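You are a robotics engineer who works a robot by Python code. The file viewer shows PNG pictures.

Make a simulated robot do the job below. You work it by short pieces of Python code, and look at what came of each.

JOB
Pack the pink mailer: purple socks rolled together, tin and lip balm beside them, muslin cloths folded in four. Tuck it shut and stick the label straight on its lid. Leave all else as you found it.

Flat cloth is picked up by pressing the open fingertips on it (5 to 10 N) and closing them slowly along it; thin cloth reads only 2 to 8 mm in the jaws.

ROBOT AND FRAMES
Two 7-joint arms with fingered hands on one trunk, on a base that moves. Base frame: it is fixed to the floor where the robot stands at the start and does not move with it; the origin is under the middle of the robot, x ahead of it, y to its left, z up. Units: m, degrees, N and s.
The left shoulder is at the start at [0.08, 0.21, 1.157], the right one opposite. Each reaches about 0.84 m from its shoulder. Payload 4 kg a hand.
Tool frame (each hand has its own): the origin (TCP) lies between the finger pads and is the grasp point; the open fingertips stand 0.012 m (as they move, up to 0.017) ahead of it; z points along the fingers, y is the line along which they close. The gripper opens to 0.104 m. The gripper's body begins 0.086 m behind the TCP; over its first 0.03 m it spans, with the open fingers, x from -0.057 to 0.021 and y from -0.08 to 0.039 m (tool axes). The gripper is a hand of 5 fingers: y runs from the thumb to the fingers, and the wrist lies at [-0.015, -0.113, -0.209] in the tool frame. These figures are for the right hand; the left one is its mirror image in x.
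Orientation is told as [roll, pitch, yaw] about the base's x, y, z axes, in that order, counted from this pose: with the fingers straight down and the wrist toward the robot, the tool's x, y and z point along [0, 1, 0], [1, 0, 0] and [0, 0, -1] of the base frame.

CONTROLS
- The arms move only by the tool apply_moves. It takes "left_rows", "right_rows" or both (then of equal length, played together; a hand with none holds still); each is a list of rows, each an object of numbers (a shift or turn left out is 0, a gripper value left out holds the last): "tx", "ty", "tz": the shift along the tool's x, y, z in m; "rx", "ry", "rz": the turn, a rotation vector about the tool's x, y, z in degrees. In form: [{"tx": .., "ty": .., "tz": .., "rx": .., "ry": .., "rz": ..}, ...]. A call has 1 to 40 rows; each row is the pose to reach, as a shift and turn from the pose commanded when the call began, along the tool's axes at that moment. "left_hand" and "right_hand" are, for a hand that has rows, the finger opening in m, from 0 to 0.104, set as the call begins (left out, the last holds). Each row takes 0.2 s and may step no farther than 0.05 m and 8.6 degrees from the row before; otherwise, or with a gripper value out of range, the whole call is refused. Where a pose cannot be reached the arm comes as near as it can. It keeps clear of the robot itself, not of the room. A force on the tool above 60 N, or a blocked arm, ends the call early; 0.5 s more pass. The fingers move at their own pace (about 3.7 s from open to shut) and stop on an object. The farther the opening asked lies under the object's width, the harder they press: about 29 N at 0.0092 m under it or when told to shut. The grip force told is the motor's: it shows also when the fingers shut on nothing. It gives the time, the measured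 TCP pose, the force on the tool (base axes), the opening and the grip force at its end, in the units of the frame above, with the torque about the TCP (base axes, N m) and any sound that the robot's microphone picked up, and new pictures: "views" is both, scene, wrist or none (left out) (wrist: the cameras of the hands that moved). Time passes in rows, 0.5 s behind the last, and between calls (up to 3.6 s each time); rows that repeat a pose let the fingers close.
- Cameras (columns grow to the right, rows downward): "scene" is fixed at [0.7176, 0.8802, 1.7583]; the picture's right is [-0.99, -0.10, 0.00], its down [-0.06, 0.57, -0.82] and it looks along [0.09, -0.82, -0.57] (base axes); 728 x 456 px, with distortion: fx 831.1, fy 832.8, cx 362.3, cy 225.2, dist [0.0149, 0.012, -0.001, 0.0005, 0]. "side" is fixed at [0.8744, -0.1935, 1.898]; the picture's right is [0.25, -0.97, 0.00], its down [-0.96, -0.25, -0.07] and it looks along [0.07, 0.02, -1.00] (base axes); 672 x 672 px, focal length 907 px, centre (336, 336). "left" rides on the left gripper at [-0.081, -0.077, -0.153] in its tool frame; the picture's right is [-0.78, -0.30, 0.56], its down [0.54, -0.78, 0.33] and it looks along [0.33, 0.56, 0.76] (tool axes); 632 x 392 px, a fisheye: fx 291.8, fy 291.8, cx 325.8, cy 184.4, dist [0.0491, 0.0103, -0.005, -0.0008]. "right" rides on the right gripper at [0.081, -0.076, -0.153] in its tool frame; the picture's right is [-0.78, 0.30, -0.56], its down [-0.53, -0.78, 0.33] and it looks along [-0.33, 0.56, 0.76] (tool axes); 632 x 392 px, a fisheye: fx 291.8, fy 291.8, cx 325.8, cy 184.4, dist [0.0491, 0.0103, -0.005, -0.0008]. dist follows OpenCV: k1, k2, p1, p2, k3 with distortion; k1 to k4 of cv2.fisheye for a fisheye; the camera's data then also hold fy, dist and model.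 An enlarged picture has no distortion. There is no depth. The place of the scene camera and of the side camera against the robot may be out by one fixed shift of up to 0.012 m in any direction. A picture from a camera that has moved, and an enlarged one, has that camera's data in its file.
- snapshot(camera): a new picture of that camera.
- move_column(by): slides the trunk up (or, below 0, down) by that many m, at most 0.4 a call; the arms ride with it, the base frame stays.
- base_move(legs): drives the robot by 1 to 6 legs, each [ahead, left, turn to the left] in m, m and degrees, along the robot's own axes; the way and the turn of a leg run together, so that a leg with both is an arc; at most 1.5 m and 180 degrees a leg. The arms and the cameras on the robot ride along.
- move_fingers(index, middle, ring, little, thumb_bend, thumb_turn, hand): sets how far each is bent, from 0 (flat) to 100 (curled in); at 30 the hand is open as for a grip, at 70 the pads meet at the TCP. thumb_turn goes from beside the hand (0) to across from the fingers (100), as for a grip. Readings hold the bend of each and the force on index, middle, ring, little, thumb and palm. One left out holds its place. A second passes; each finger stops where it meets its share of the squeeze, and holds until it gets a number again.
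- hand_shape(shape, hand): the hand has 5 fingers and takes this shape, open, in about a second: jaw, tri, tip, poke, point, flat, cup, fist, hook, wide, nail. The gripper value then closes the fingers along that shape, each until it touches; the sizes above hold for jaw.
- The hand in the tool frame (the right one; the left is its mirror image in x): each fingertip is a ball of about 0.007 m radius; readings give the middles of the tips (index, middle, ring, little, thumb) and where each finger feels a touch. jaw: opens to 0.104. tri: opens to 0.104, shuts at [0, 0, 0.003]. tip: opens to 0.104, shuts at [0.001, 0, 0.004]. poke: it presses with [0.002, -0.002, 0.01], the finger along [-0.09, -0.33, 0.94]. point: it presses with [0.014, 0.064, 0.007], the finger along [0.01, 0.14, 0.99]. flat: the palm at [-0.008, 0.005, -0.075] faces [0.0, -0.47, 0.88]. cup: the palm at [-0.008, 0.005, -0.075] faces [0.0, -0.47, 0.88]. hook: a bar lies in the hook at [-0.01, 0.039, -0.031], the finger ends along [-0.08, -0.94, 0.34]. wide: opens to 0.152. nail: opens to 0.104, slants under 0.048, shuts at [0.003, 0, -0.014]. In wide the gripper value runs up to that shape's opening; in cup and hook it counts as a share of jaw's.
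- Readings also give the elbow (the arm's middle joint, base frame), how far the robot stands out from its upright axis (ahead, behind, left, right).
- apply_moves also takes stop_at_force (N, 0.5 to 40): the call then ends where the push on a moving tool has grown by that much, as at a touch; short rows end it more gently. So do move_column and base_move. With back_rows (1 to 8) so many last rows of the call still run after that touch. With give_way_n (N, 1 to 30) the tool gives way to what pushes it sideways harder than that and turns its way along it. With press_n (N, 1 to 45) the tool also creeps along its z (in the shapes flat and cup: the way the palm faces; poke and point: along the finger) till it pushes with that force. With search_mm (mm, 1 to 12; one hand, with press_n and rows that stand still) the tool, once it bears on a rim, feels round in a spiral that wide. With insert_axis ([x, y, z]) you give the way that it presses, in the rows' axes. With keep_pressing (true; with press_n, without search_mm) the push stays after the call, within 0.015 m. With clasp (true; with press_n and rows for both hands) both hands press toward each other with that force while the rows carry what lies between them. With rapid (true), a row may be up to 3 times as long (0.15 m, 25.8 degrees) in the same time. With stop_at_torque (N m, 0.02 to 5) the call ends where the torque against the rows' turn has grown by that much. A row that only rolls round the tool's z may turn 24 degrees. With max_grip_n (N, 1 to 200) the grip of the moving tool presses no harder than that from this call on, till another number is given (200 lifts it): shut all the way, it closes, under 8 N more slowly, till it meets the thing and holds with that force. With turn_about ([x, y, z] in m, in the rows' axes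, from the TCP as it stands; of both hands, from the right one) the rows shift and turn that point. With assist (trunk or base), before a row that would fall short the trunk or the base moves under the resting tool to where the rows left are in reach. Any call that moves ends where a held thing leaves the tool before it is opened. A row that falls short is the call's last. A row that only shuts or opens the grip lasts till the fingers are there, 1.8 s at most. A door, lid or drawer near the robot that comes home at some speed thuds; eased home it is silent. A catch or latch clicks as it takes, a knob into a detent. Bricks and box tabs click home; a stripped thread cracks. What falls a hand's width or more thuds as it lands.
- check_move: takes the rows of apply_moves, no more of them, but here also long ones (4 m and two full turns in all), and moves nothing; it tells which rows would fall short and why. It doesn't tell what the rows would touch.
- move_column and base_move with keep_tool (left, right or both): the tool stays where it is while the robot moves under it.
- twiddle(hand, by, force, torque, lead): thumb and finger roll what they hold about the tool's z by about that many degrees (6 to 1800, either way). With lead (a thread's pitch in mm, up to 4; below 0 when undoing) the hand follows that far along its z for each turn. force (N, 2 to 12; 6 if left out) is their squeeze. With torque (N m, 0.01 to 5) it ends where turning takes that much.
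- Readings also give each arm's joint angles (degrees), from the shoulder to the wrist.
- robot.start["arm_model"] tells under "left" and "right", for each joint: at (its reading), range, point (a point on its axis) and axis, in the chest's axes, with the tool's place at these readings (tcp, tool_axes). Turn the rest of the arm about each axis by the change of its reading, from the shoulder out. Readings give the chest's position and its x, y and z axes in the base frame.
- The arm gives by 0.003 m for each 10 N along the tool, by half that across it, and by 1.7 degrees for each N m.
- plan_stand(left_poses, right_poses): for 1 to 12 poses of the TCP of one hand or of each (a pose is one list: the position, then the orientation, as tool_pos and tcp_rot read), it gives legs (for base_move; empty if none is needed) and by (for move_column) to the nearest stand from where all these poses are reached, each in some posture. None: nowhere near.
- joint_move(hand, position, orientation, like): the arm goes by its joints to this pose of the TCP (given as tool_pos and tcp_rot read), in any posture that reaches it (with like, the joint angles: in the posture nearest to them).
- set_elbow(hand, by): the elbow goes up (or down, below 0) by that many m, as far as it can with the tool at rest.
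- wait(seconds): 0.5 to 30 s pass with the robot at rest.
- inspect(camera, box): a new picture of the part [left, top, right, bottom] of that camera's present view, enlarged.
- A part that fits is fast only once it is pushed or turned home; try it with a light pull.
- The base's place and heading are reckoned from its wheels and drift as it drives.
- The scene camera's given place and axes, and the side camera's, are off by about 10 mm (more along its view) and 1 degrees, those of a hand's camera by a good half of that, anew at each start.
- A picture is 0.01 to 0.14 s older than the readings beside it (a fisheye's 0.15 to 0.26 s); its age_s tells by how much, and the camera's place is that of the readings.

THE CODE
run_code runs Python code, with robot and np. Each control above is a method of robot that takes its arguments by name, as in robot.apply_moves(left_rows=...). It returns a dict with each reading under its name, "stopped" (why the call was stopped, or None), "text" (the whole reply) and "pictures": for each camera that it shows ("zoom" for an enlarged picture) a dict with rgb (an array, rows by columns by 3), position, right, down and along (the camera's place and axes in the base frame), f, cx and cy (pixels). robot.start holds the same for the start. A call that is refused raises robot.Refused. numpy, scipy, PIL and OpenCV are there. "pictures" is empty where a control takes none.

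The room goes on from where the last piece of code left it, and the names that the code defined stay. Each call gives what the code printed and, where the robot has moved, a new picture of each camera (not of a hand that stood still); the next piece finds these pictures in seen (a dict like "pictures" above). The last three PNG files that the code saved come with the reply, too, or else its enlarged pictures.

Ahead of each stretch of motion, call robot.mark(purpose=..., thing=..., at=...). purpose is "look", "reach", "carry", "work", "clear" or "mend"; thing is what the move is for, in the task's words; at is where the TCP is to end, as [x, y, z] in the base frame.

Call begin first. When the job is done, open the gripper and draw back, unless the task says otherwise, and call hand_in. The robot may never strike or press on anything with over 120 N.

Request:
begin()

```text
The code runs in /workdir/runs/start0.
clock: 0.0
left_tool_pos: [0.5078, 0.0983, 0.9925]
left_tcp_rot: [-0.1, 0.2, 0.1]
left_wrist_force: [0.0, 0.0, 0.0]
left_ft_torque: [0.0, 0.0, 0.0]
left_opening: 0.1037
left_finger_force: 0.1
left_shape: jaw
left_bend: [30.0, 30.0, 30.0, 30.0, 30.0, 97.0]
left_finger forces: [0.0, 0.1, 0.1, 0.0, 0.0, 0.1]
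left_fingertips: [[-0.0054, 0.0574, 0.0031], [0.0105, 0.0597, 0.0036], [0.0278, 0.06, 0.001], [0.0429, 0.0569, -0.0185], [-0.0003, -0.0589, 0.0012]]
left_joint angles: [-55.8, 60.5, 51.1, 106.0, -46.9, -97.8, -21.9]
left_elbow: [0.21, -0.01, 0.998]
right_tool_pos: [0.5205, -0.3124, 1.0208]
right_tcp_rot: [0.2, 0.1, -0.1]
right_wrist_force: [0.0, 0.0, 0.0]
right_ft_torque: [0.0, 0.0, 0.0]
right_opening: 0.1037
right_finger_force: 0.1
right_shape: jaw
right_bend: [30.0, 30.0, 30.0, 30.0, 30.0, 97.0]
right_finger forces: [0.0, 0.1, 0.1, 0.0, 0.0, 0.0]
right_fingertips: [[0.0057, 0.0582, 0.0017], [-0.0108, 0.0586, 0.0044], [-0.0278, 0.0596, 0.0006], [-0.0435, 0.0572, -0.0193], [0.0, -0.0587, 0.0021]]
right_joint angles: [55.5, 66.1, -47.9, 100.6, 51.2, -98.3, 19.8]
right_elbow: [0.22, -0.44, 1.023]
trunk travel left (down, up): [-0.532, 0.308]
robot x, y, heading: [-0.0024, 0.0014, -0.1]
stands out: [0.6, 0.27, 0.3, 0.52]
chest position: [0.0029, -0.0016, 1.157]
chest axes: [[1.0, 0.0, -0.0025], [0.0, 1.0, 0.0014], [0.0025, -0.0014, 1.0]]
at 0 s; pictures: scene, right, left, side
```

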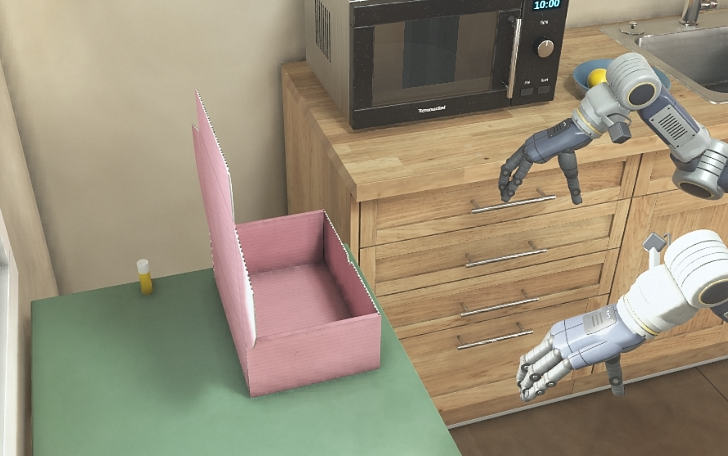

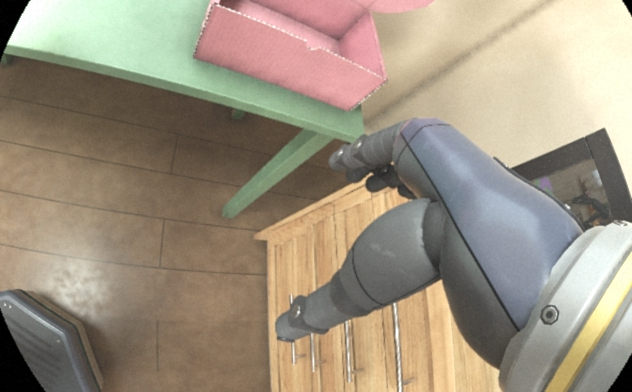

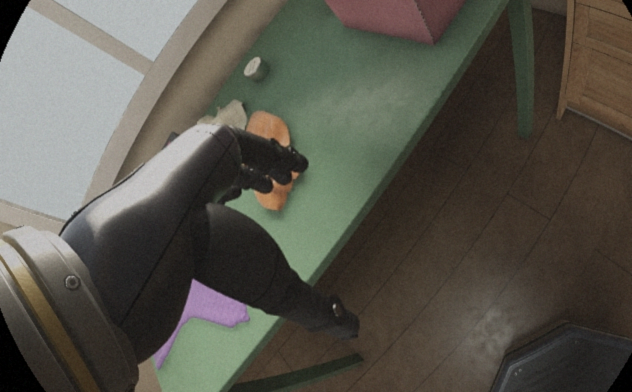

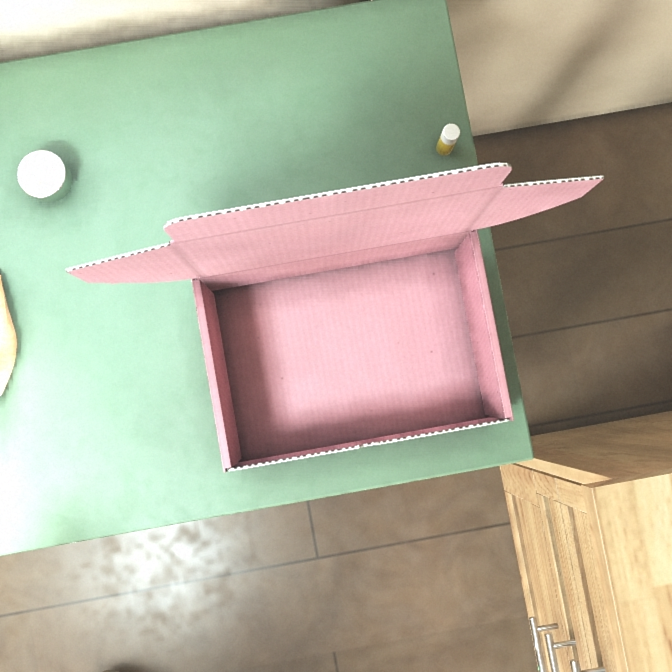

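```python
import numpy as np, cv2, json
from PIL import Image
s=robot.start
for k,v in s.items():
    if k not in('pictures','text'): print(k, v)
for k,p in s['pictures'].items():
    print(k,{kk:(vv if kk!='rgb' else vv.shape) for kk,vv in p.items()})
    Image.fromarray(p['rgb']).save(f'start_{k}.png')
```

```text
stopped None
clock 0.0
left_tool_pos [0.5078, 0.0983, 0.9925]
left_tcp_rot [-0.1, 0.2, 0.1]
left_wrist_force [0.0, 0.0, 0.0]
left_ft_torque [0.0, 0.0, 0.0]
left_opening 0.1037
left_finger_force 0.1
left_shape jaw
left_bend [30.0, 30.0, 30.0, 30.0, 30.0, 97.0]
left_finger forces [0.0, 0.1, 0.1, 0.0, 0.0, 0.1]
left_fingertips [[-0.0054, 0.0574, 0.0031], [0.0105, 0.0597, 0.0036], [0.0278, 0.06, 0.001], [0.0429, 0.0569, -0.0185], [-0.0003, -0.0589, 0.0012]]
left_joint angles [-55.8, 60.5, 51.1, 106.0, -46.9, -97.8, -21.9]
left_elbow [0.21, -0.01, 0.998]
right_tool_pos [0.5205, -0.3124, 1.0208]
right_tcp_rot [0.2, 0.1, -0.1]
right_wrist_force [0.0, 0.0, 0.0]
right_ft_torque [0.0, 0.0, 0.0]
right_opening 0.1037
right_finger_force 0.1
right_shape jaw
right_bend [30.0, 30.0, 30.0, 30.0, 30.0, 97.0]
right_finger forces [0.0, 0.1, 0.1, 0.0, 0.0, 0.0]
right_fingertips [[0.0057, 0.0582, 0.0017], [-0.0108, 0.0586, 0.0044], [-0.0278, 0.0596, 0.0006], [-0.0435, 0.0572, -0.0193], [0.0, -0.0587, 0.0021]]
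right_joint angles [55.5, 66.1, -47.9, 100.6, 51.2, -98.3, 19.8]
right_elbow [0.22, -0.44, 1.023]
trunk travel left (down, up) [-0.532, 0.308]
robot x, y, heading [-0.0024, 0.0014, -0.1]
stands out [0.6, 0.27, 0.3, 0.52]
chest position [0.0029, -0.0016, 1.157]
chest axes [[1.0, 0.0, -0.0025], [0.0, 1.0, 0.0014], [0.0025, -0.0014, 1.0]]
arm_model {'left': {'at': [-55.82, 60.49, 51.14, 105.95, -46.88, -97.8, -21.94], 'range': [[-107.0, 107.0], [-66.0, 124.0], [-147.0, 147.0], [2.0, 147.0], [-164.0, 164.0], [-115.0, 115.0], [-172.0, 172.0]], 'point': [[0.0769, 0.2117, 0.07], [0.0771, 0.2116, 0.0], [0.1212, 0.1467, -0.0441], [0.2078, -0.0083, -0.1581], [0.2563, 0.0405, -0.0882], [0.3889, 0.1167, 0.0468], [0.4312, 0.1165, -0.009]], 'axis': [[-0.0025, 0.0014, 1.0], [-0.8273, -0.5618, -0.0013], [-0.4901, 0.7206, 0.4904], [-0.3053, -0.6689, 0.6778], [-0.6503, -0.3735, -0.6615], [0.2992, -0.9263, 0.229], [-0.6036, 0.0022, 0.7973]], 'slides': [False, False, False, False, False, False, False], 'tcp': [0.5029, 0.101, -0.1621], 'tool_axes': [[-0.0013, 1.0, -0.0037], [1.0, 0.0013, 0.0022], [0.0022, -0.0037, -1.0]]}, 'right': {'at': [55.47, 66.07, -47.94, 100.59, 51.23, -98.3, 19.77], 'range': [[-107.0, 107.0], [-66.0, 124.0], [-147.0, 147.0], [2.0, 147.0], [-164.0, 164.0], [-115.0, 115.0], [-172.0, 172.0]], 'point': [[0.0769, -0.2083, 0.0706], [0.0771, -0.2084, 0.0006], [0.1238, -0.2762, -0.0357], [0.2175, -0.4384, -0.1327], [0.2675, -0.3924, -0.062], [0.4012, -0.3245, 0.0763], [0.4435, -0.3245, 0.0205]], 'axis': [[0.0025, -0.0014, -1.0], [-0.8238, -0.5669, -0.0013], [0.5192, -0.7535, -0.4033], [-0.3829, -0.627, 0.6785], [0.6557, 0.3329, 0.6777], [0.2675, -0.9418, 0.2038], [0.604, -0.0009, -0.797]], 'slides': [False, False, False, False, False, False, False], 'tcp': [0.5153, -0.3096,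 -0.1326], 'tool_axes': [[0.0022, 1.0, 0.0005], [1.0, -0.0022, 0.0027], [0.0027, 0.0005, -1.0]]}}
scene {'position': array([0.7176, 0.8802, 1.7583]), 'right': array([-0.9945, -0.1045,  0.    ]), 'down': array([-0.0595,  0.5661, -0.8222]), 'along': array([ 0.0859, -0.8177, -0.5692]), 'f': 831.1, 'cx': 362.3, 'cy': 225.2, 'fy': 832.8, 'dist': array([ 0.0149,  0.012 , -0.001 ,  0.0005,  0.    ]), 'model': 'radial', 'age_s': 0.073, 'rgb': (456, 728, 3)}
right {'position': array([ 0.4431, -0.2321,  1.1736]), 'right': array([ 0.295 , -0.7798,  0.5523]), 'down': array([-0.7793, -0.5309, -0.3333]), 'along': array([ 0.553 , -0.332 , -0.7642]), 'f': 291.8, 'cx': 325.8, 'cy': 184.4, 'fy': 291.8, 'dist': array([ 0.0491,  0.0103, -0.005 , -0.0008]), 'model': 'fisheye', 'age_s': 0.198, 'rgb': (392, 632, 3)}
left {'position': array([0.4319, 0.0165, 1.1457]), 'right': array([-0.2973, -0.7759, -0.5565]), 'down': array([-0.7779,  0.5347, -0.33  ]), 'along': array([ 0.5536,  0.3348, -0.7625]), 'f': 291.8, 'cx': 325.8, 'cy': 184.4, 'fy': 291.8, 'dist': array([ 0.0491,  0.0103, -0.005 , -0.0008]), 'model': 'fisheye', 'age_s': 0.239, 'rgb': (392, 632, 3)}
side {'position': array([ 0.8744, -0.1935,  1.898 ]), 'right': array([ 0.2545, -0.9671,  0.    ]), 'down': array([-0.9647, -0.2538, -0.0705]), 'along': array([ 0.0682,  0.0179, -0.9975]), 'f': 906.7, 'cx': 336.0, 'cy': 336.0, 'age_s': 0.086, 'rgb': (672, 672, 3)}
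at 0 s; pictures: start_right.png, start_left.png, start_side.png
```

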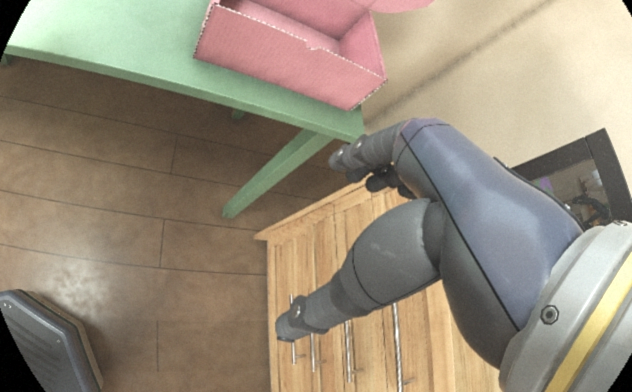

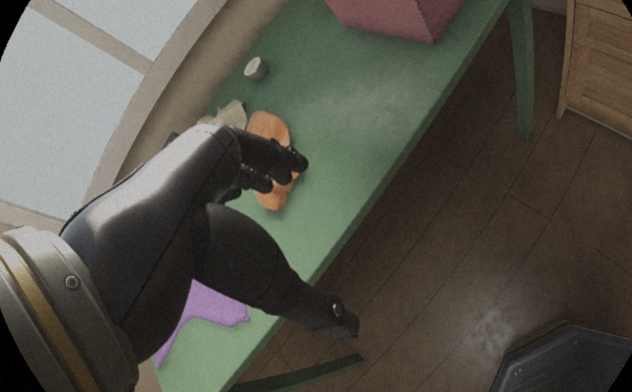

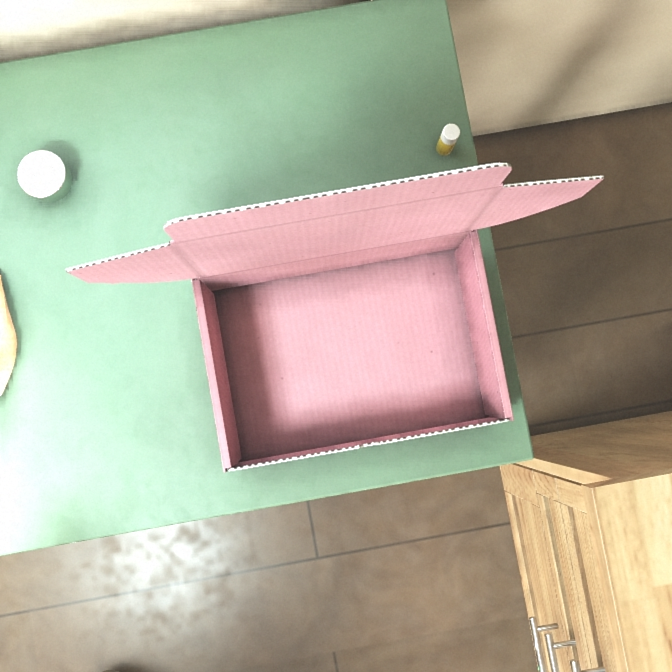

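```python
def zoom(cam, box, name):
    r=robot.inspect(camera=cam, box=box)
    p=r['pictures']['zoom']
    Image.fromarray(p['rgb']).save(name)
    return p
z1=zoom('left',[130,30,340,240],'z1.png')
z2=zoom('scene',[110,70,410,410],'z2.png')
z3=zoom('side',[40,100,640,500],'z3.png')
for z in (z1,z2,z3): print({k:(v if k!='rgb' else v.shape) for k,v in z.items()})
```

```text
{'position': array([0.4319, 0.0165, 1.1457]), 'right': array([-0.2973, -0.7759, -0.5565]), 'down': array([-0.7779,  0.5347, -0.33  ]), 'along': array([ 0.5536,  0.3348, -0.7625]), 'f': 700.7, 'cx': 594.9, 'cy': 473.0, 'age_s': 0.239, 'rgb': (632, 632, 3)}
{'position': array([0.7176, 0.8802, 1.7583]), 'right': array([-0.9945, -0.1045,  0.    ]), 'down': array([-0.0595,  0.5661, -0.8222]), 'along': array([ 0.0859, -0.8177, -0.5692]), 'f': 1111.3, 'cx': 497.1, 'cy': 206.7, 'age_s': 0.073, 'rgb': (453, 728, 3)}
{'position': array([ 0.8744, -0.1935,  1.898 ]), 'right': array([ 0.2545, -0.9671,  0.    ]), 'down': array([-0.9647, -0.2538, -0.0705]), 'along': array([ 0.0682,  0.0179, -0.9975]), 'f': 1015.5, 'cx': 331.5, 'cy': 376.3, 'age_s': 0.086, 'rgb': (672, 672, 3)}
at 0 s; pictures: z1.png, z2.png, z3.png
```

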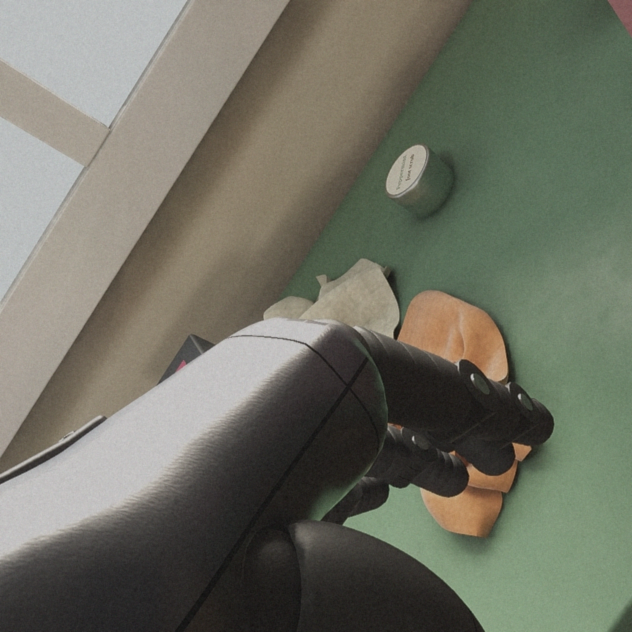

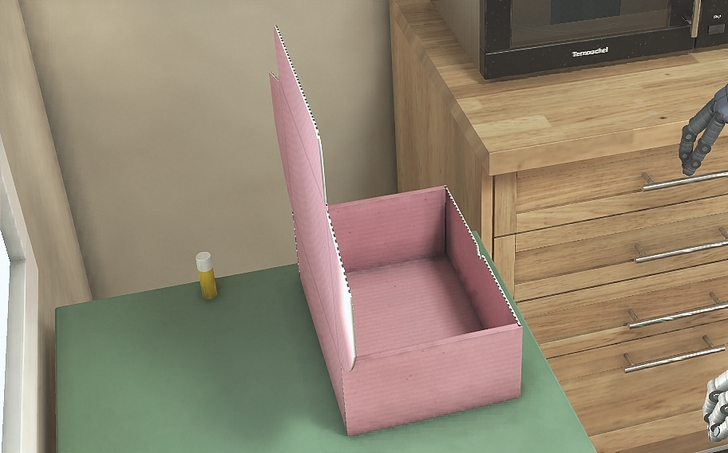

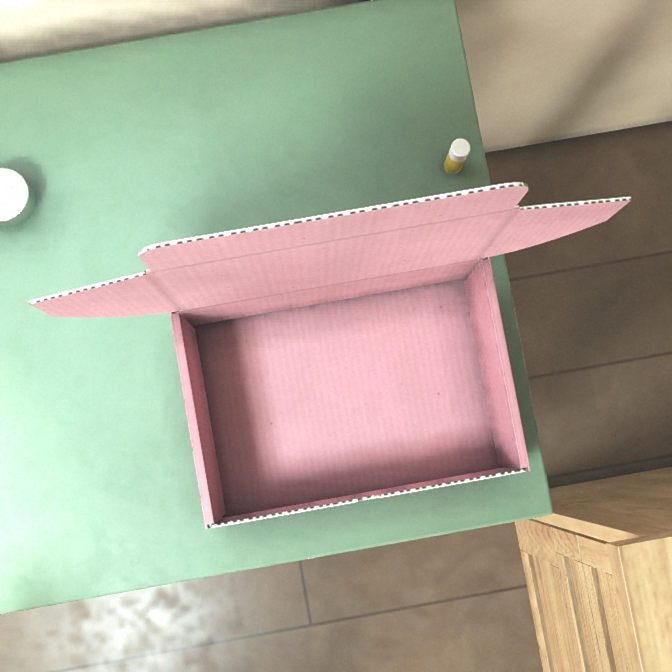

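```python
def ray(p,u,v):
    f=p['f']; fy=p.get('fy',f)
    K=np.array([[f,0,p['cx']],[0,fy,p['cy']],[0,0,1.]])
    pt=np.array([[[u,v]]],float)
    if p.get('model')=='fisheye':
        x=(u-p['cx'])/f; y=(v-p['cy'])/fy
        rd=np.hypot(x,y); k=p['dist']; th=rd
        for i in range(30):
            g=th*(1+k[0]*th**2+k[1]*th**4+k[2]*th**6+k[3]*th**8)-rd
            dg=1+3*k[0]*th**2+5*k[1]*th**4+7*k[2]*th**6+9*k[3]*th**8
            th-=g/dg
        d=np.array([np.sin(th)*x/max(rd,1e-9),np.sin(th)*y/max(rd,1e-9),np.cos(th)])
    elif 'dist' in p and p['dist'] is not None:
        x,y=cv2.undistortPoints(pt,K,np.array(p['dist'],float))[0,0]
        d=np.array([x,y,1.])
    else:
        d=np.array([(u-p['cx'])/f,(v-p['cy'])/fy,1.])
    w=d[0]*np.array(p['right'])+d[1]*np.array(p['down'])+d[2]*np.array(p['along'])
    return np.array(p['position'],float), w/np.linalg.norm(w)
def onz(p,u,v,z):
    o,d=ray(p,u,v); t=(z-o[2])/d[2]; return o+t*d
def tri(*obs):
    A=np.zeros((3,3)); b=np.zeros(3); rs=[]
    for p,u,v in obs:
        o,d=ray(p,u,v); M=np.eye(3)-np.outer(d,d); A+=M; b+=M@o; rs.append((o,M))
    X=np.linalg.solve(A,b)
    return X,[round(float(np.linalg.norm(M@(X-o))),4) for o,M in rs]
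def proj(p,X):
    X=np.atleast_2d(np.array(X,float))-np.array(p['position'])
    c=np.stack([X@np.array(p['right']),X@np.array(p['down']),X@np.array(p['along'])],1)
    f=p['f']; fy=p.get('fy',f)
    if p.get('model')=='fisheye':
        r=np.hypot(c[:,0],c[:,1]); th=np.arctan2(r,c[:,2]); k=p['dist']
        rd=th*(1+k[0]*th**2+k[1]*th**4+k[2]*th**6+k[3]*th**8)
        x=rd*c[:,0]/np.maximum(r,1e-9); y=rd*c[:,1]/np.maximum(r,1e-9)
    else:
        x=c[:,0]/c[:,2]; y=c[:,1]/c[:,2]
        if 'dist' in p and p['dist'] is not None:
            k1,k2,p1,p2,k3=p['dist']; r2=x*x+y*y
            s_=1+k1*r2+k2*r2**2+k3*r2**3
            x,y=x*s_+2*p1*x*y+p2*(r2+2*x*x), y*s_+p1*(r2+2*y*y)+2*p2*x*y
    return np.stack([f*x+p['cx'],fy*y+p['cy']],1)
np.set_printoptions(precision=4,suppress=True)
P0=robot.start['pictures']
za=zoom('side',[40,190,300,500],'z1.png')
zb=zoom('side',[380,100,640,470],'z2.png')
zc=zoom('scene',[170,70,410,410],'z3.png')
```

```text
at 0 s; pictures: z1.png, z2.png, z3.png
```

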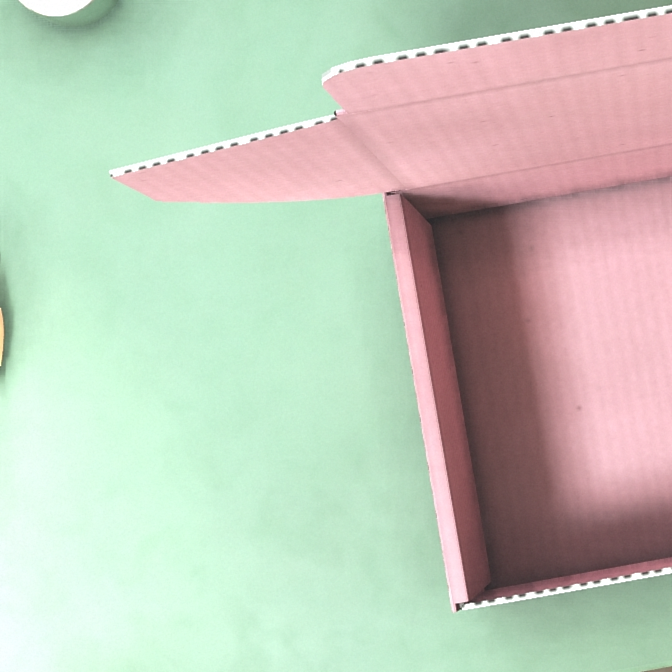

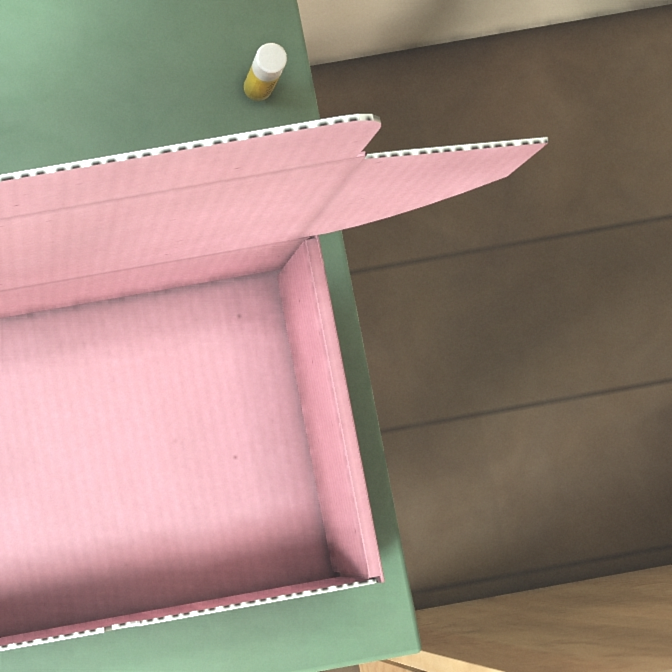

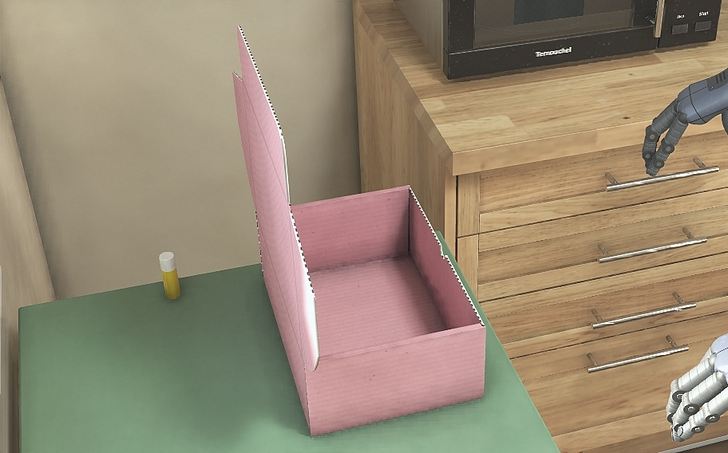

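```python
S,D,L,R=P0['scene'],P0['side'],P0['left'],P0['right']
pts={'FLtop':[(S,381,314),(D,225,471),(R,211,3)],'FRtop':[(S,324,210),(D,511,419),(R,386,80)],'BLtop':[(S,250,345),(D,193,280)],'BRtop':[(S,236,224),(D,478,231)],
'tableFR':[(S,347,244),(D,533,457)],'balmtop':[(S,142,263),(D,451,131)],'balmbot':[(S,146,291),(D,444,148)],
'FLbot':[(S,380,367),(R,194,57),(L,432,42)],'tuckR':[(S,196,91),(D,508,165)],'wingR':[(S,193,126),(D,603,178)],'tin':[(D,42,173),(L,251,67)]}
for k,v in pts.items(): print(k,*tri(*v))
for z in (0.72,0.74,0.76):
    print(z,[onz(D,*q,z) for q in [(533,457),(0,554),(0,63),(374,0)]], onz(S,31,301,z),onz(S,380,367,z),onz(S,251,397,z))
    print('  left',[onz(L,*q,z) for q in [(268,115),(275,208),(245,318),(160,365),(225,110),(190,280),(230,385),(505,5),(160,392)]])
```

```text
FLtop [ 0.7791 -0.094   0.9143] [0.0119, 0.0094, 0.0053]
FRtop [ 0.9118 -0.3845  0.9069] [0.0098, 0.0089, 0.0027]
BLtop [ 0.9694 -0.0074  0.9136] [0.0082, 0.0082]
BRtop [ 1.0779 -0.2973  0.9261] [0.0123, 0.0123]
tableFR [ 0.8776 -0.4401  0.7933] [0.0091, 0.0091]
balmtop [ 1.2178 -0.2418  0.8667] [0.0084, 0.0084]
balmbot [ 1.2178 -0.2413  0.8034] [0.0106, 0.0106]
FLbot [ 0.7876 -0.0953  0.8013] [0.0037, 0.0098, 0.0069]
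tuckR [ 1.0956 -0.2776  1.1876] [0.0057, 0.0057]
wingR [ 1.1424 -0.38    1.0696] [0.0061, 0.0061]
tin [1.0434 0.2125 0.8495] [0.0043, 0.0043]
0.72 [array([ 0.8683, -0.458 ,  0.72  ]), array([0.5747, 0.1726, 0.72  ]), array([1.1934, 0.3527, 0.72  ]), array([ 1.4036, -0.1069,  0.72  ])] [ 1.4852 -0.2881  0.72  ] [ 0.7975 -0.1791  0.72  ] [ 1.0082 -0.0852  0.72  ]
  left [array([1.0342, 0.2876, 0.72  ]), array([0.7657, 0.3335, 0.72  ]), array([0.5751, 0.4848, 0.72  ]), array([0.5425, 0.9081, 0.72  ]), array([1.2197, 0.4449, 0.72  ]), array([0.7355, 0.6773, 0.72  ]), array([0.4472, 0.5809, 0.72  ]), array([ 0.8537, -0.2977,  0.72  ]), array([0.4633, 0.9348, 0.72  ])]
0.74 [array([ 0.8684, -0.4535,  0.74  ]), array([0.5798, 0.1664, 0.74  ]), array([1.188 , 0.3435, 0.74  ]), array([ 1.3946, -0.1084,  0.74  ])] [ 1.4704 -0.2656  0.74  ] [ 0.796  -0.1587  0.74  ] [ 1.0026 -0.0666  0.74  ]
  left [array([1.0059, 0.2749, 0.74  ]), array([0.7501, 0.3186, 0.74  ]), array([0.5684, 0.4628, 0.74  ]), array([0.5373, 0.8662, 0.74  ]), array([1.1827, 0.4247, 0.74  ]), array([0.7212, 0.6463, 0.74  ]), array([0.4465, 0.5544, 0.74  ]), array([ 0.8339, -0.283 ,  0.74  ]), array([0.4618, 0.8916, 0.74  ])]
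0.76 [array([ 0.8685, -0.449 ,  0.76  ]), array([0.5849, 0.1602, 0.76  ]), array([1.1825, 0.3342, 0.76  ]), array([ 1.3856, -0.1098,  0.76  ])] [ 1.4557 -0.2431  0.76  ] [ 0.7945 -0.1383  0.76  ] [ 0.997 -0.048  0.76 ]
  left [array([0.9776, 0.2621, 0.76  ]), array([0.7344, 0.3037, 0.76  ]), array([0.5617, 0.4408, 0.76  ]), array([0.5321, 0.8243, 0.76  ]), array([1.1457, 0.4046, 0.76  ]), array([0.707 , 0.6152, 0.76  ]), array([0.4458, 0.5278, 0.76  ]), array([ 0.8141, -0.2682,  0.76  ]), array([0.4604, 0.8485, 0.76  ])]
at 0 s; pictures: none, as the robot has not moved
```

```python
za=zoom('left',[130,250,290,392],'z1.png')
zb=zoom('left',[160,80,320,220],'z2.png')
zc=zoom('side',[0,100,160,420],'z3.png')
```

```text
at 0 s; pictures: z1.png, z2.png, z3.png
```

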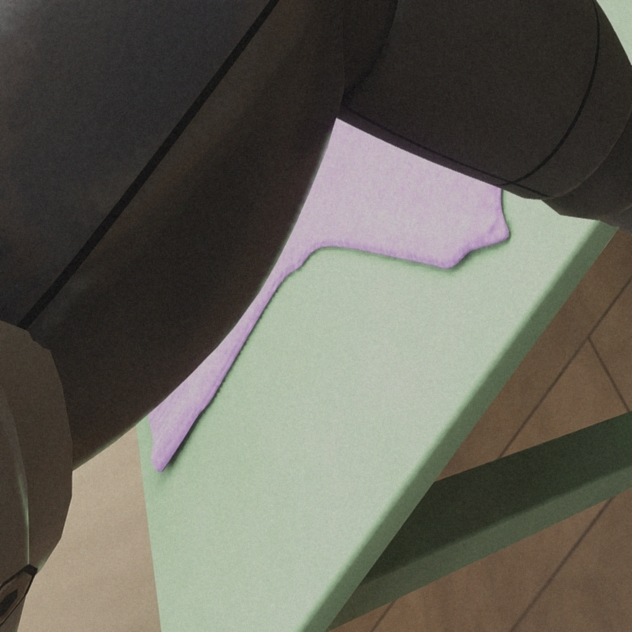

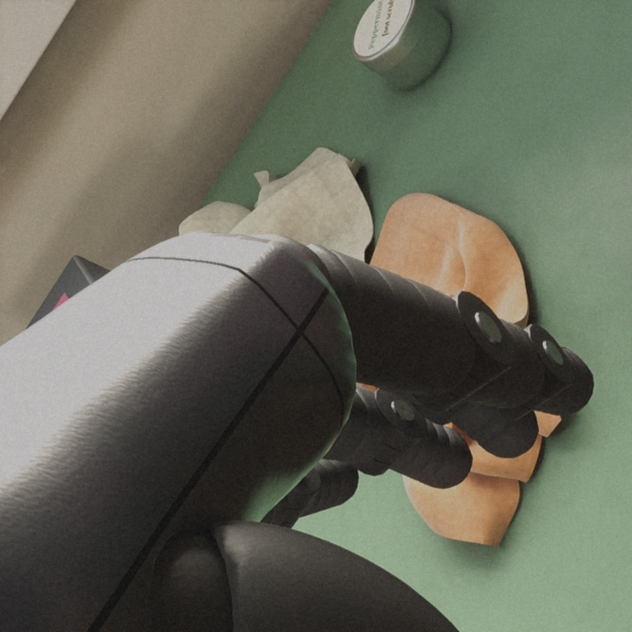

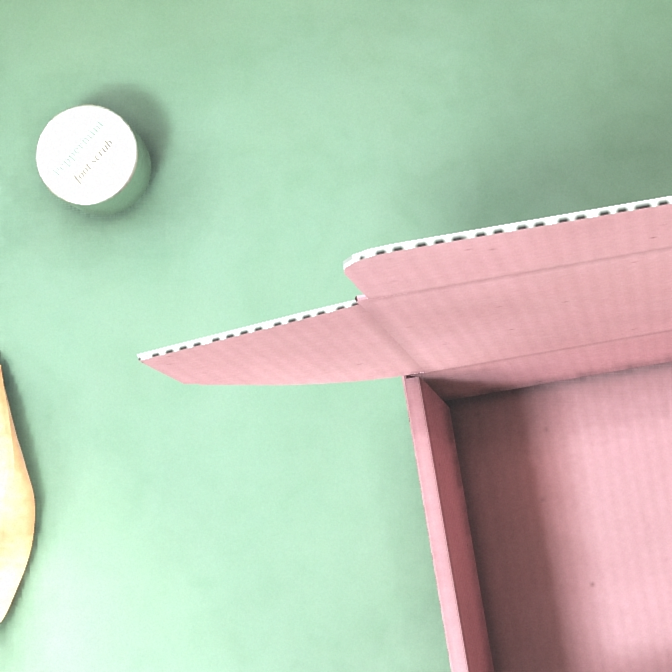

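```python
from scipy.spatial.transform import Rotation as Rot, Slerp
R0=np.array([[0,1,0],[1,0,0],[0,0,-1.]]).T
def rpy2R(r): return Rot.from_euler('xyz',r,degrees=True).as_matrix()@R0
def R2rpy(Rm): return Rot.from_matrix(Rm@R0.T).as_euler('xyz',degrees=True)
TH=25.0
RT=Rot.from_euler('z',TH,degrees=True).as_matrix()
def T2B(p): return RT@np.array(p,float)
def B2T(p): return RT.T@np.array(p,float)
print('base pts',[onz(R,*q,0.2) for q in [(20,290),(75,315),(100,385)]],[onz(L,*q,0.2) for q in [(505,360),(572,323),(630,340)]])
st=dict(robot.start)
def upd(r):
    for k,v in r.items():
        if k not in('pictures',): st[k]=v
    return r
def show(r=None,hands=('left','right')):
    r=r or st
    print('t',r.get('clock'),'stopped:',r.get('stopped'))
    for h in hands:
        print(' ',h,'T',B2T(st[h+'_tool_pos']),'rot',st[h+'_tcp_rot'],'F',st[h+'_wrist_force'],'open',st[h+'_opening'],'grip',st[h+'_finger_force'],'ff',st[h+'_finger forces'],'elbowT',B2T(st[h+'_elbow']),'q',st[h+'_joint angles'])
    b=st['robot x, y, heading']; print('  base T',B2T([b[0],b[1],0])[:2],b[2],'chest z',st['chest position'][2])
def leg_to(u,v,hd):
    b=st['robot x, y, heading']; d=T2B([u,v,0])[:2]-np.array(b[:2]); dth=hd-b[2]
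    a=np.radians(b[2]+dth/2); c,s_=np.cos(a),np.sin(a)
    k=np.sinc(np.radians(dth/2)/np.pi)
    return [float((c*d[0]+s_*d[1])/k),float((-s_*d[0]+c*d[1])/k),float(dth)]
robot.mark(purpose='reach',thing='purple socks',at=[float(x) for x in T2B([0.70,0.30,1.14])])
r=upd(robot.move_column(by=0.15)); show(r)
lg=leg_to(0.19,0.20,25); print(lg)
r=upd(robot.base_move(legs=[lg])); show(r); print(r['text'])
```

```text
base pts [array([0.2486, 0.106 , 0.2   ]), array([ 0.2785, -0.0747,  0.2   ]), array([ 0.1275, -0.2239,  0.2   ])] [array([0.2539, 0.1068, 0.2   ]), array([ 0.2583, -0.1089,  0.2   ]), array([ 0.123 , -0.2371,  0.2   ])]
t 2.4 stopped: None
  left T [ 0.5022 -0.1263  1.1415] rot [0.0, 0.2, 0.1] F [-1.0, 0.1, 0.1] open 0.1037 grip 0.1 ff [0.1, 0.1, 0.1, 0.0, 0.0, 0.0] elbowT [ 0.1865 -0.0969  1.148 ] q [-55.8, 60.3, 51.2, 105.9, -46.8, -97.7, -21.8]
  right T [ 0.3398 -0.5038  1.1699] rot [0.2, 0.2, -0.1] F [0.5, 1.0, -0.8] open 0.1037 grip 0.3 ff [0.0, 0.1, 0.0, 0.0, 0.0, 0.1] elbowT [ 0.0134 -0.4918  1.173 ] q [55.6, 65.9, -48.1, 100.6, 51.2, -98.2, 19.7]
  base T [-0.0016  0.0023] -0.1 chest z 1.3074
[0.1452020236202437, 0.23650892252365618, 25.1]
t 4.9 stopped: None
  left T [0.7018 0.2953 1.1421] rot [0.0, 0.2, 24.7] F [-0.3, -1.0, 0.3] open 0.1037 grip 0.0 ff [0.1, 0.0, 0.0, 0.0, 0.0, 0.0] elbowT [0.4028 0.1895 1.148 ] q [-55.9, 60.4, 51.1, 106.0, -46.9, -97.8, -21.8]
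  right T [ 0.7119 -0.1156  1.1707] rot [0.2, 0.2, 24.5] F [-0.1, 0.1, -0.4] open 0.1037 grip 0.0 ff [0.1, 0.0, 0.0, 0.0, 0.0, 0.0] elbowT [ 0.4101 -0.242   1.173 ] q [55.6, 66.0, -48.0, 100.6, 51.3, -98.3, 19.7]
  base T [0.1946 0.1998] 24.7 chest z 1.3074
clock: 4.9
left_tool_pos: [0.5113, 0.5642, 1.1421]
left_tcp_rot: [0.0, 0.2, 24.7]
left_wrist_force: [-0.3, -1.0, 0.3]
left_ft_torque: [0.33, -0.11, 0.03]
left_opening: 0.1037
left_finger_force: 0.0
left_shape: jaw
left_bend: [30.0, 30.0, 30.0, 30.0, 30.0, 97.0]
left_finger forces: [0.1, 0.0, 0.0, 0.0, 0.0, 0.0]
left_fingertips: [[-0.0054, 0.0574, 0.0031], [0.0105, 0.0597, 0.0036], [0.0278, 0.06, 0.001], [0.0429, 0.0569, -0.0185], [-0.0003, -0.0589, 0.0012]]
left_joint angles: [-55.9, 60.4, 51.1, 106.0, -46.9, -97.8, -21.8]
left_elbow: [0.285, 0.342, 1.148]
right_tool_pos: [0.6941, 0.1961, 1.1707]
right_tcp_rot: [0.2, 0.2, 24.5]
right_wrist_force: [-0.1, 0.1, -0.4]
right_ft_torque: [-0.02, -0.1, -0.09]
right_opening: 0.1037
right_finger_force: 0.0
right_shape: jaw
right_bend: [30.0, 30.0, 30.0, 30.0, 30.0, 97.0]
right_finger forces: [0.1, 0.0, 0.0, 0.0, 0.0, 0.0]
right_fingertips: [[0.0057, 0.0582, 0.0017], [-0.0108, 0.0586, 0.0044], [-0.0278, 0.0596, 0.0006], [-0.0435, 0.0572, -0.0193], [0.0, -0.0587, 0.0021]]
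right_joint angles: [55.6, 66.0, -48.0, 100.6, 51.3, -98.3, 19.7]
right_elbow: [0.474, -0.046, 1.173]
trunk travel left (down, up): [-0.682, 0.158]
robot x, y, heading: [0.0919, 0.2633, 24.7]
stands out: [0.6, 0.27, 0.3, 0.52]
chest position: [0.0942, 0.2632, 1.3074]
chest axes: [[0.9088, 0.4172, -0.0028], [-0.4172, 0.9088, 0.0008], [0.0028, 0.0005, 1.0]]
at 5 s; pictures: scene, right, left, side
```

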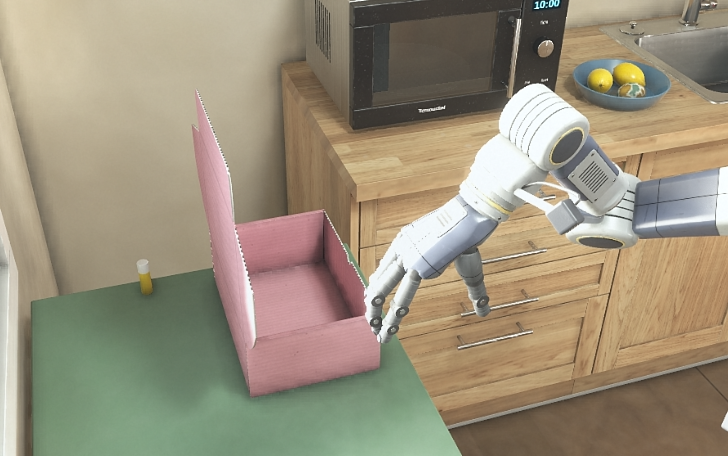

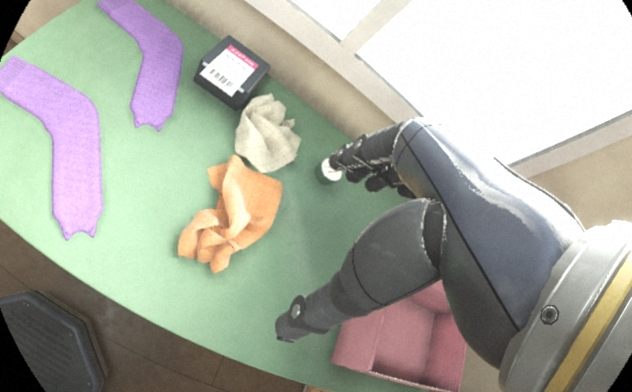

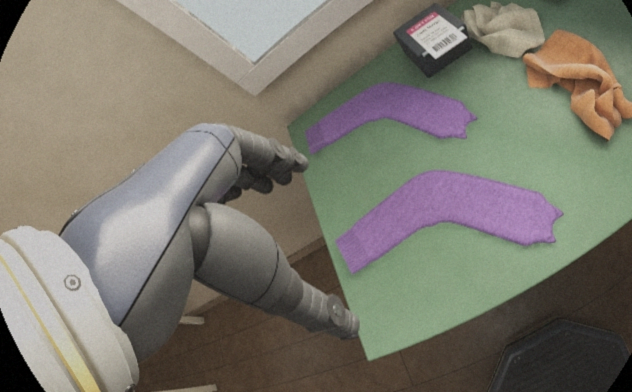

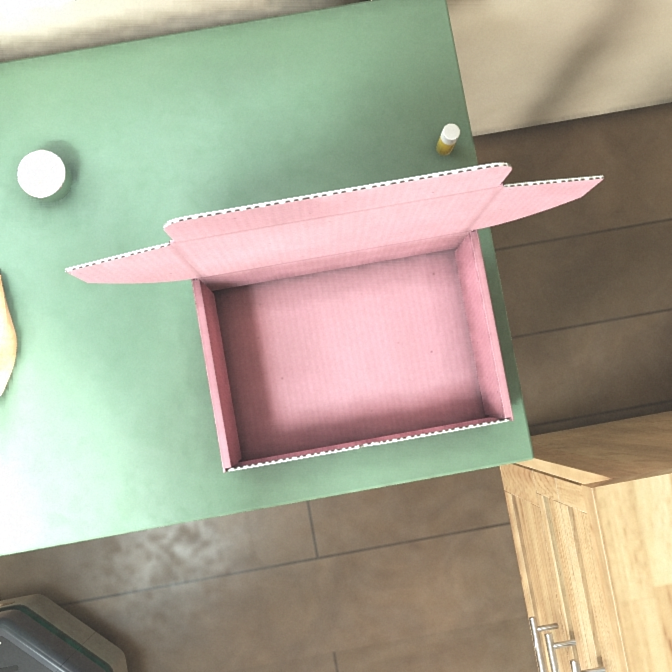

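```python
P1=dict(seen)
def ortho(p,u0,u1,v0,v1,z=0.80,res=0.001,grid=0.05,name=None):
    us=np.arange(u1,u0,-res); vs=np.arange(v1,v0,-res)
    U,V=np.meshgrid(us,vs,indexing='ij')
    X=np.stack([U.ravel(),V.ravel(),np.full(U.size,z)],1)@RT.T
    q=proj(p,X).astype(np.float32)
    dep=(X-np.array(p['position']))@np.array(p['along'])
    q[dep<-0.02]=-1
    im=cv2.remap(np.ascontiguousarray(p['rgb']),q[:,0].reshape(U.shape),q[:,1].reshape(U.shape),cv2.INTER_CUBIC)
    if grid:
        ov=im.copy()
        for g in np.arange(np.ceil(u0/grid)*grid,u1,grid):
            y=int(round((u1-g)/res)); cv2.line(ov,(0,y),(im.shape[1],y),(255,255,0),1); cv2.putText(im,f'{g:.2f}',(0,y-2),0,0.4,(0,0,0),1);cv2.putText(ov,f'{g:.2f}',(0,y-2),0,0.4,(0,0,0),1)
        for g in np.arange(np.ceil(v0/grid)*grid,v1,grid):
            x=int(round((v1-g)/res)); cv2.line(ov,(x,0),(x,im.shape[0]),(255,255,0),1); cv2.putText(im,f'{g:.2f}',(x+2,12),0,0.4,(0,0,0),1); cv2.putText(ov,f'{g:.2f}',(x+2,12),0,0.4,(0,0,0),1)
        im=cv2.addWeighted(ov,0.35,im,0.65,0)
    if name: Image.fromarray(im).save(name)
    return im
def triT(*o):
    X,e=tri(*o); return B2T(X),e
L,R=P1['left'],P1['right']
print(triT((L,563,213),(R,96,237)),triT((L,556,241),(R,67,239)),triT((L,477,118),(R,159,130)),triT((L,466,138),(R,137,128)),triT((L,335,241),(R,15,57)))
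ortho(L,0.55,1.3,-0.3,0.6,name='o1.png'); ortho(R,0.55,1.3,-0.3,0.6,name='o2.png')
za=zoom('right',[180,25,290,125],'z1.png')
```

```text
(array([0.6755, 0.0793, 0.816 ]), [0.0051, 0.0051]) (array([0.6466, 0.1145, 0.8268]), [0.0045, 0.0045]) (array([0.8937, 0.0976, 0.8216]), [0.0049, 0.0049]) (array([0.8761, 0.1353, 0.8144]), [0.0055, 0.0055]) (array([0.8441, 0.4464, 0.8167]), [0.0038, 0.0038])
at 5 s; pictures: o1.png, o2.png, z1.png
```

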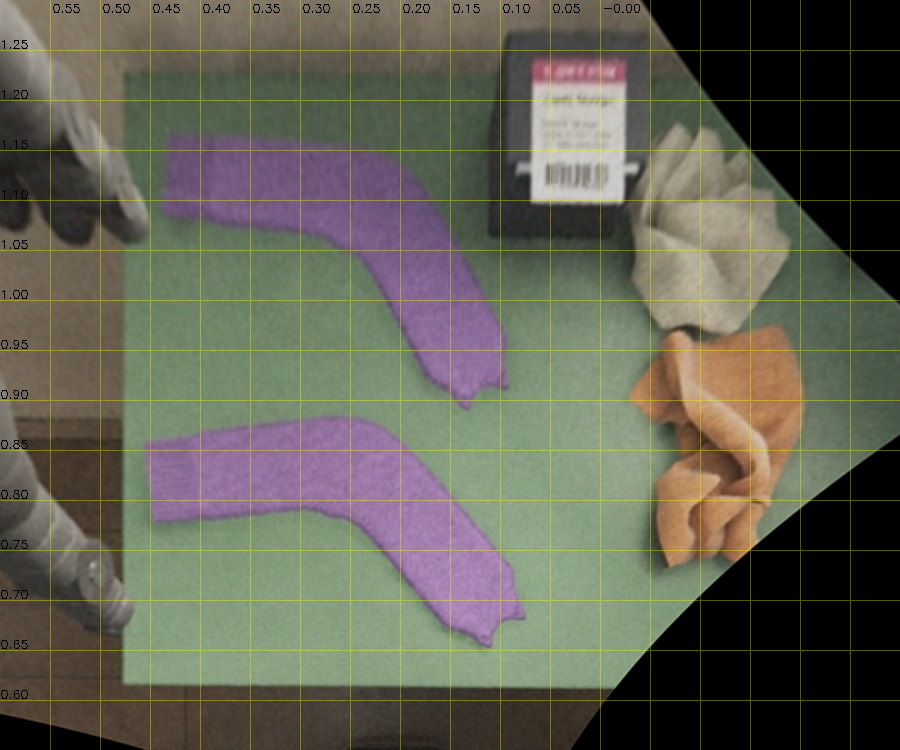

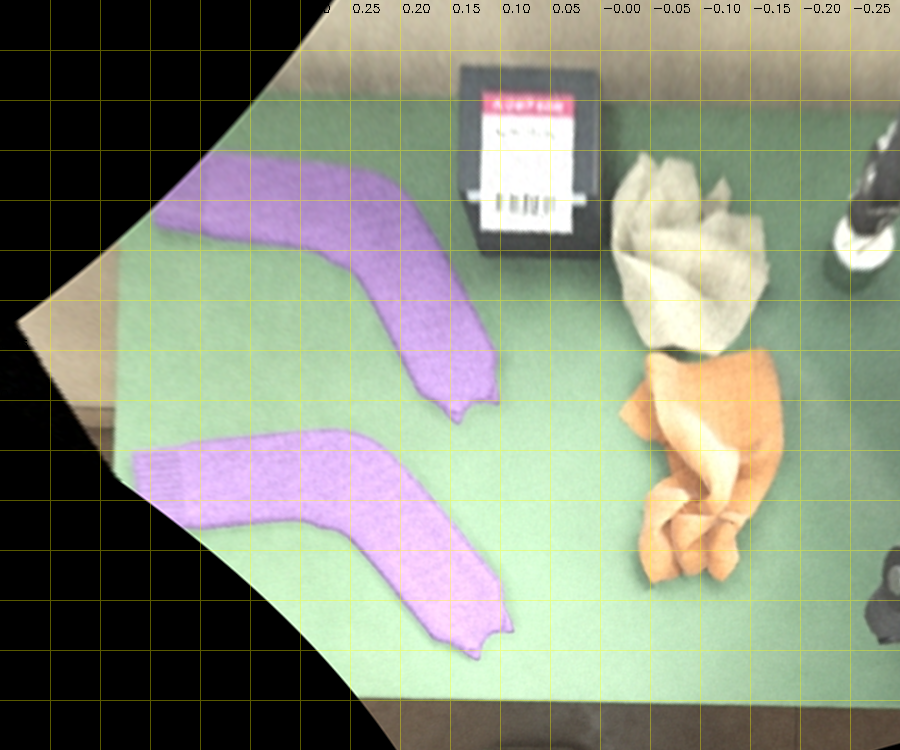

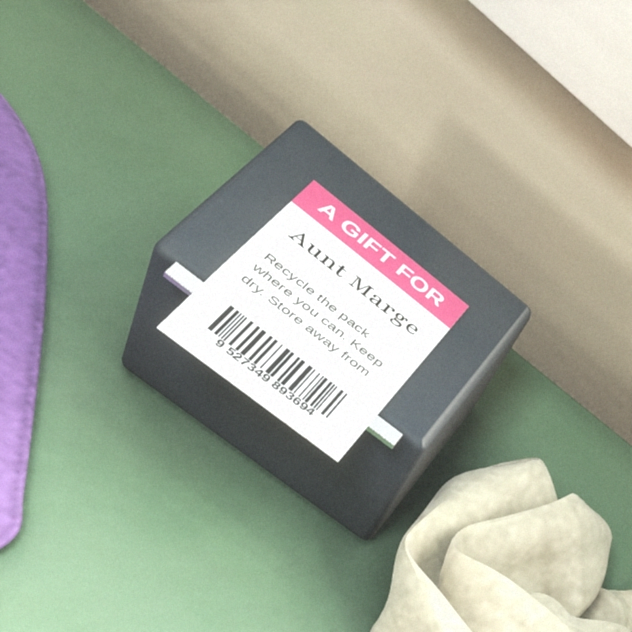

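```python
za=zoom('right',[30,150,130,250],'z1.png')
zb=zoom('right',[170,145,300,275],'z2.png')
zc=zoom('left',[320,160,470,310],'z3.png')
```

```text
at 5 s; pictures: z1.png, z2.png, z3.png
```

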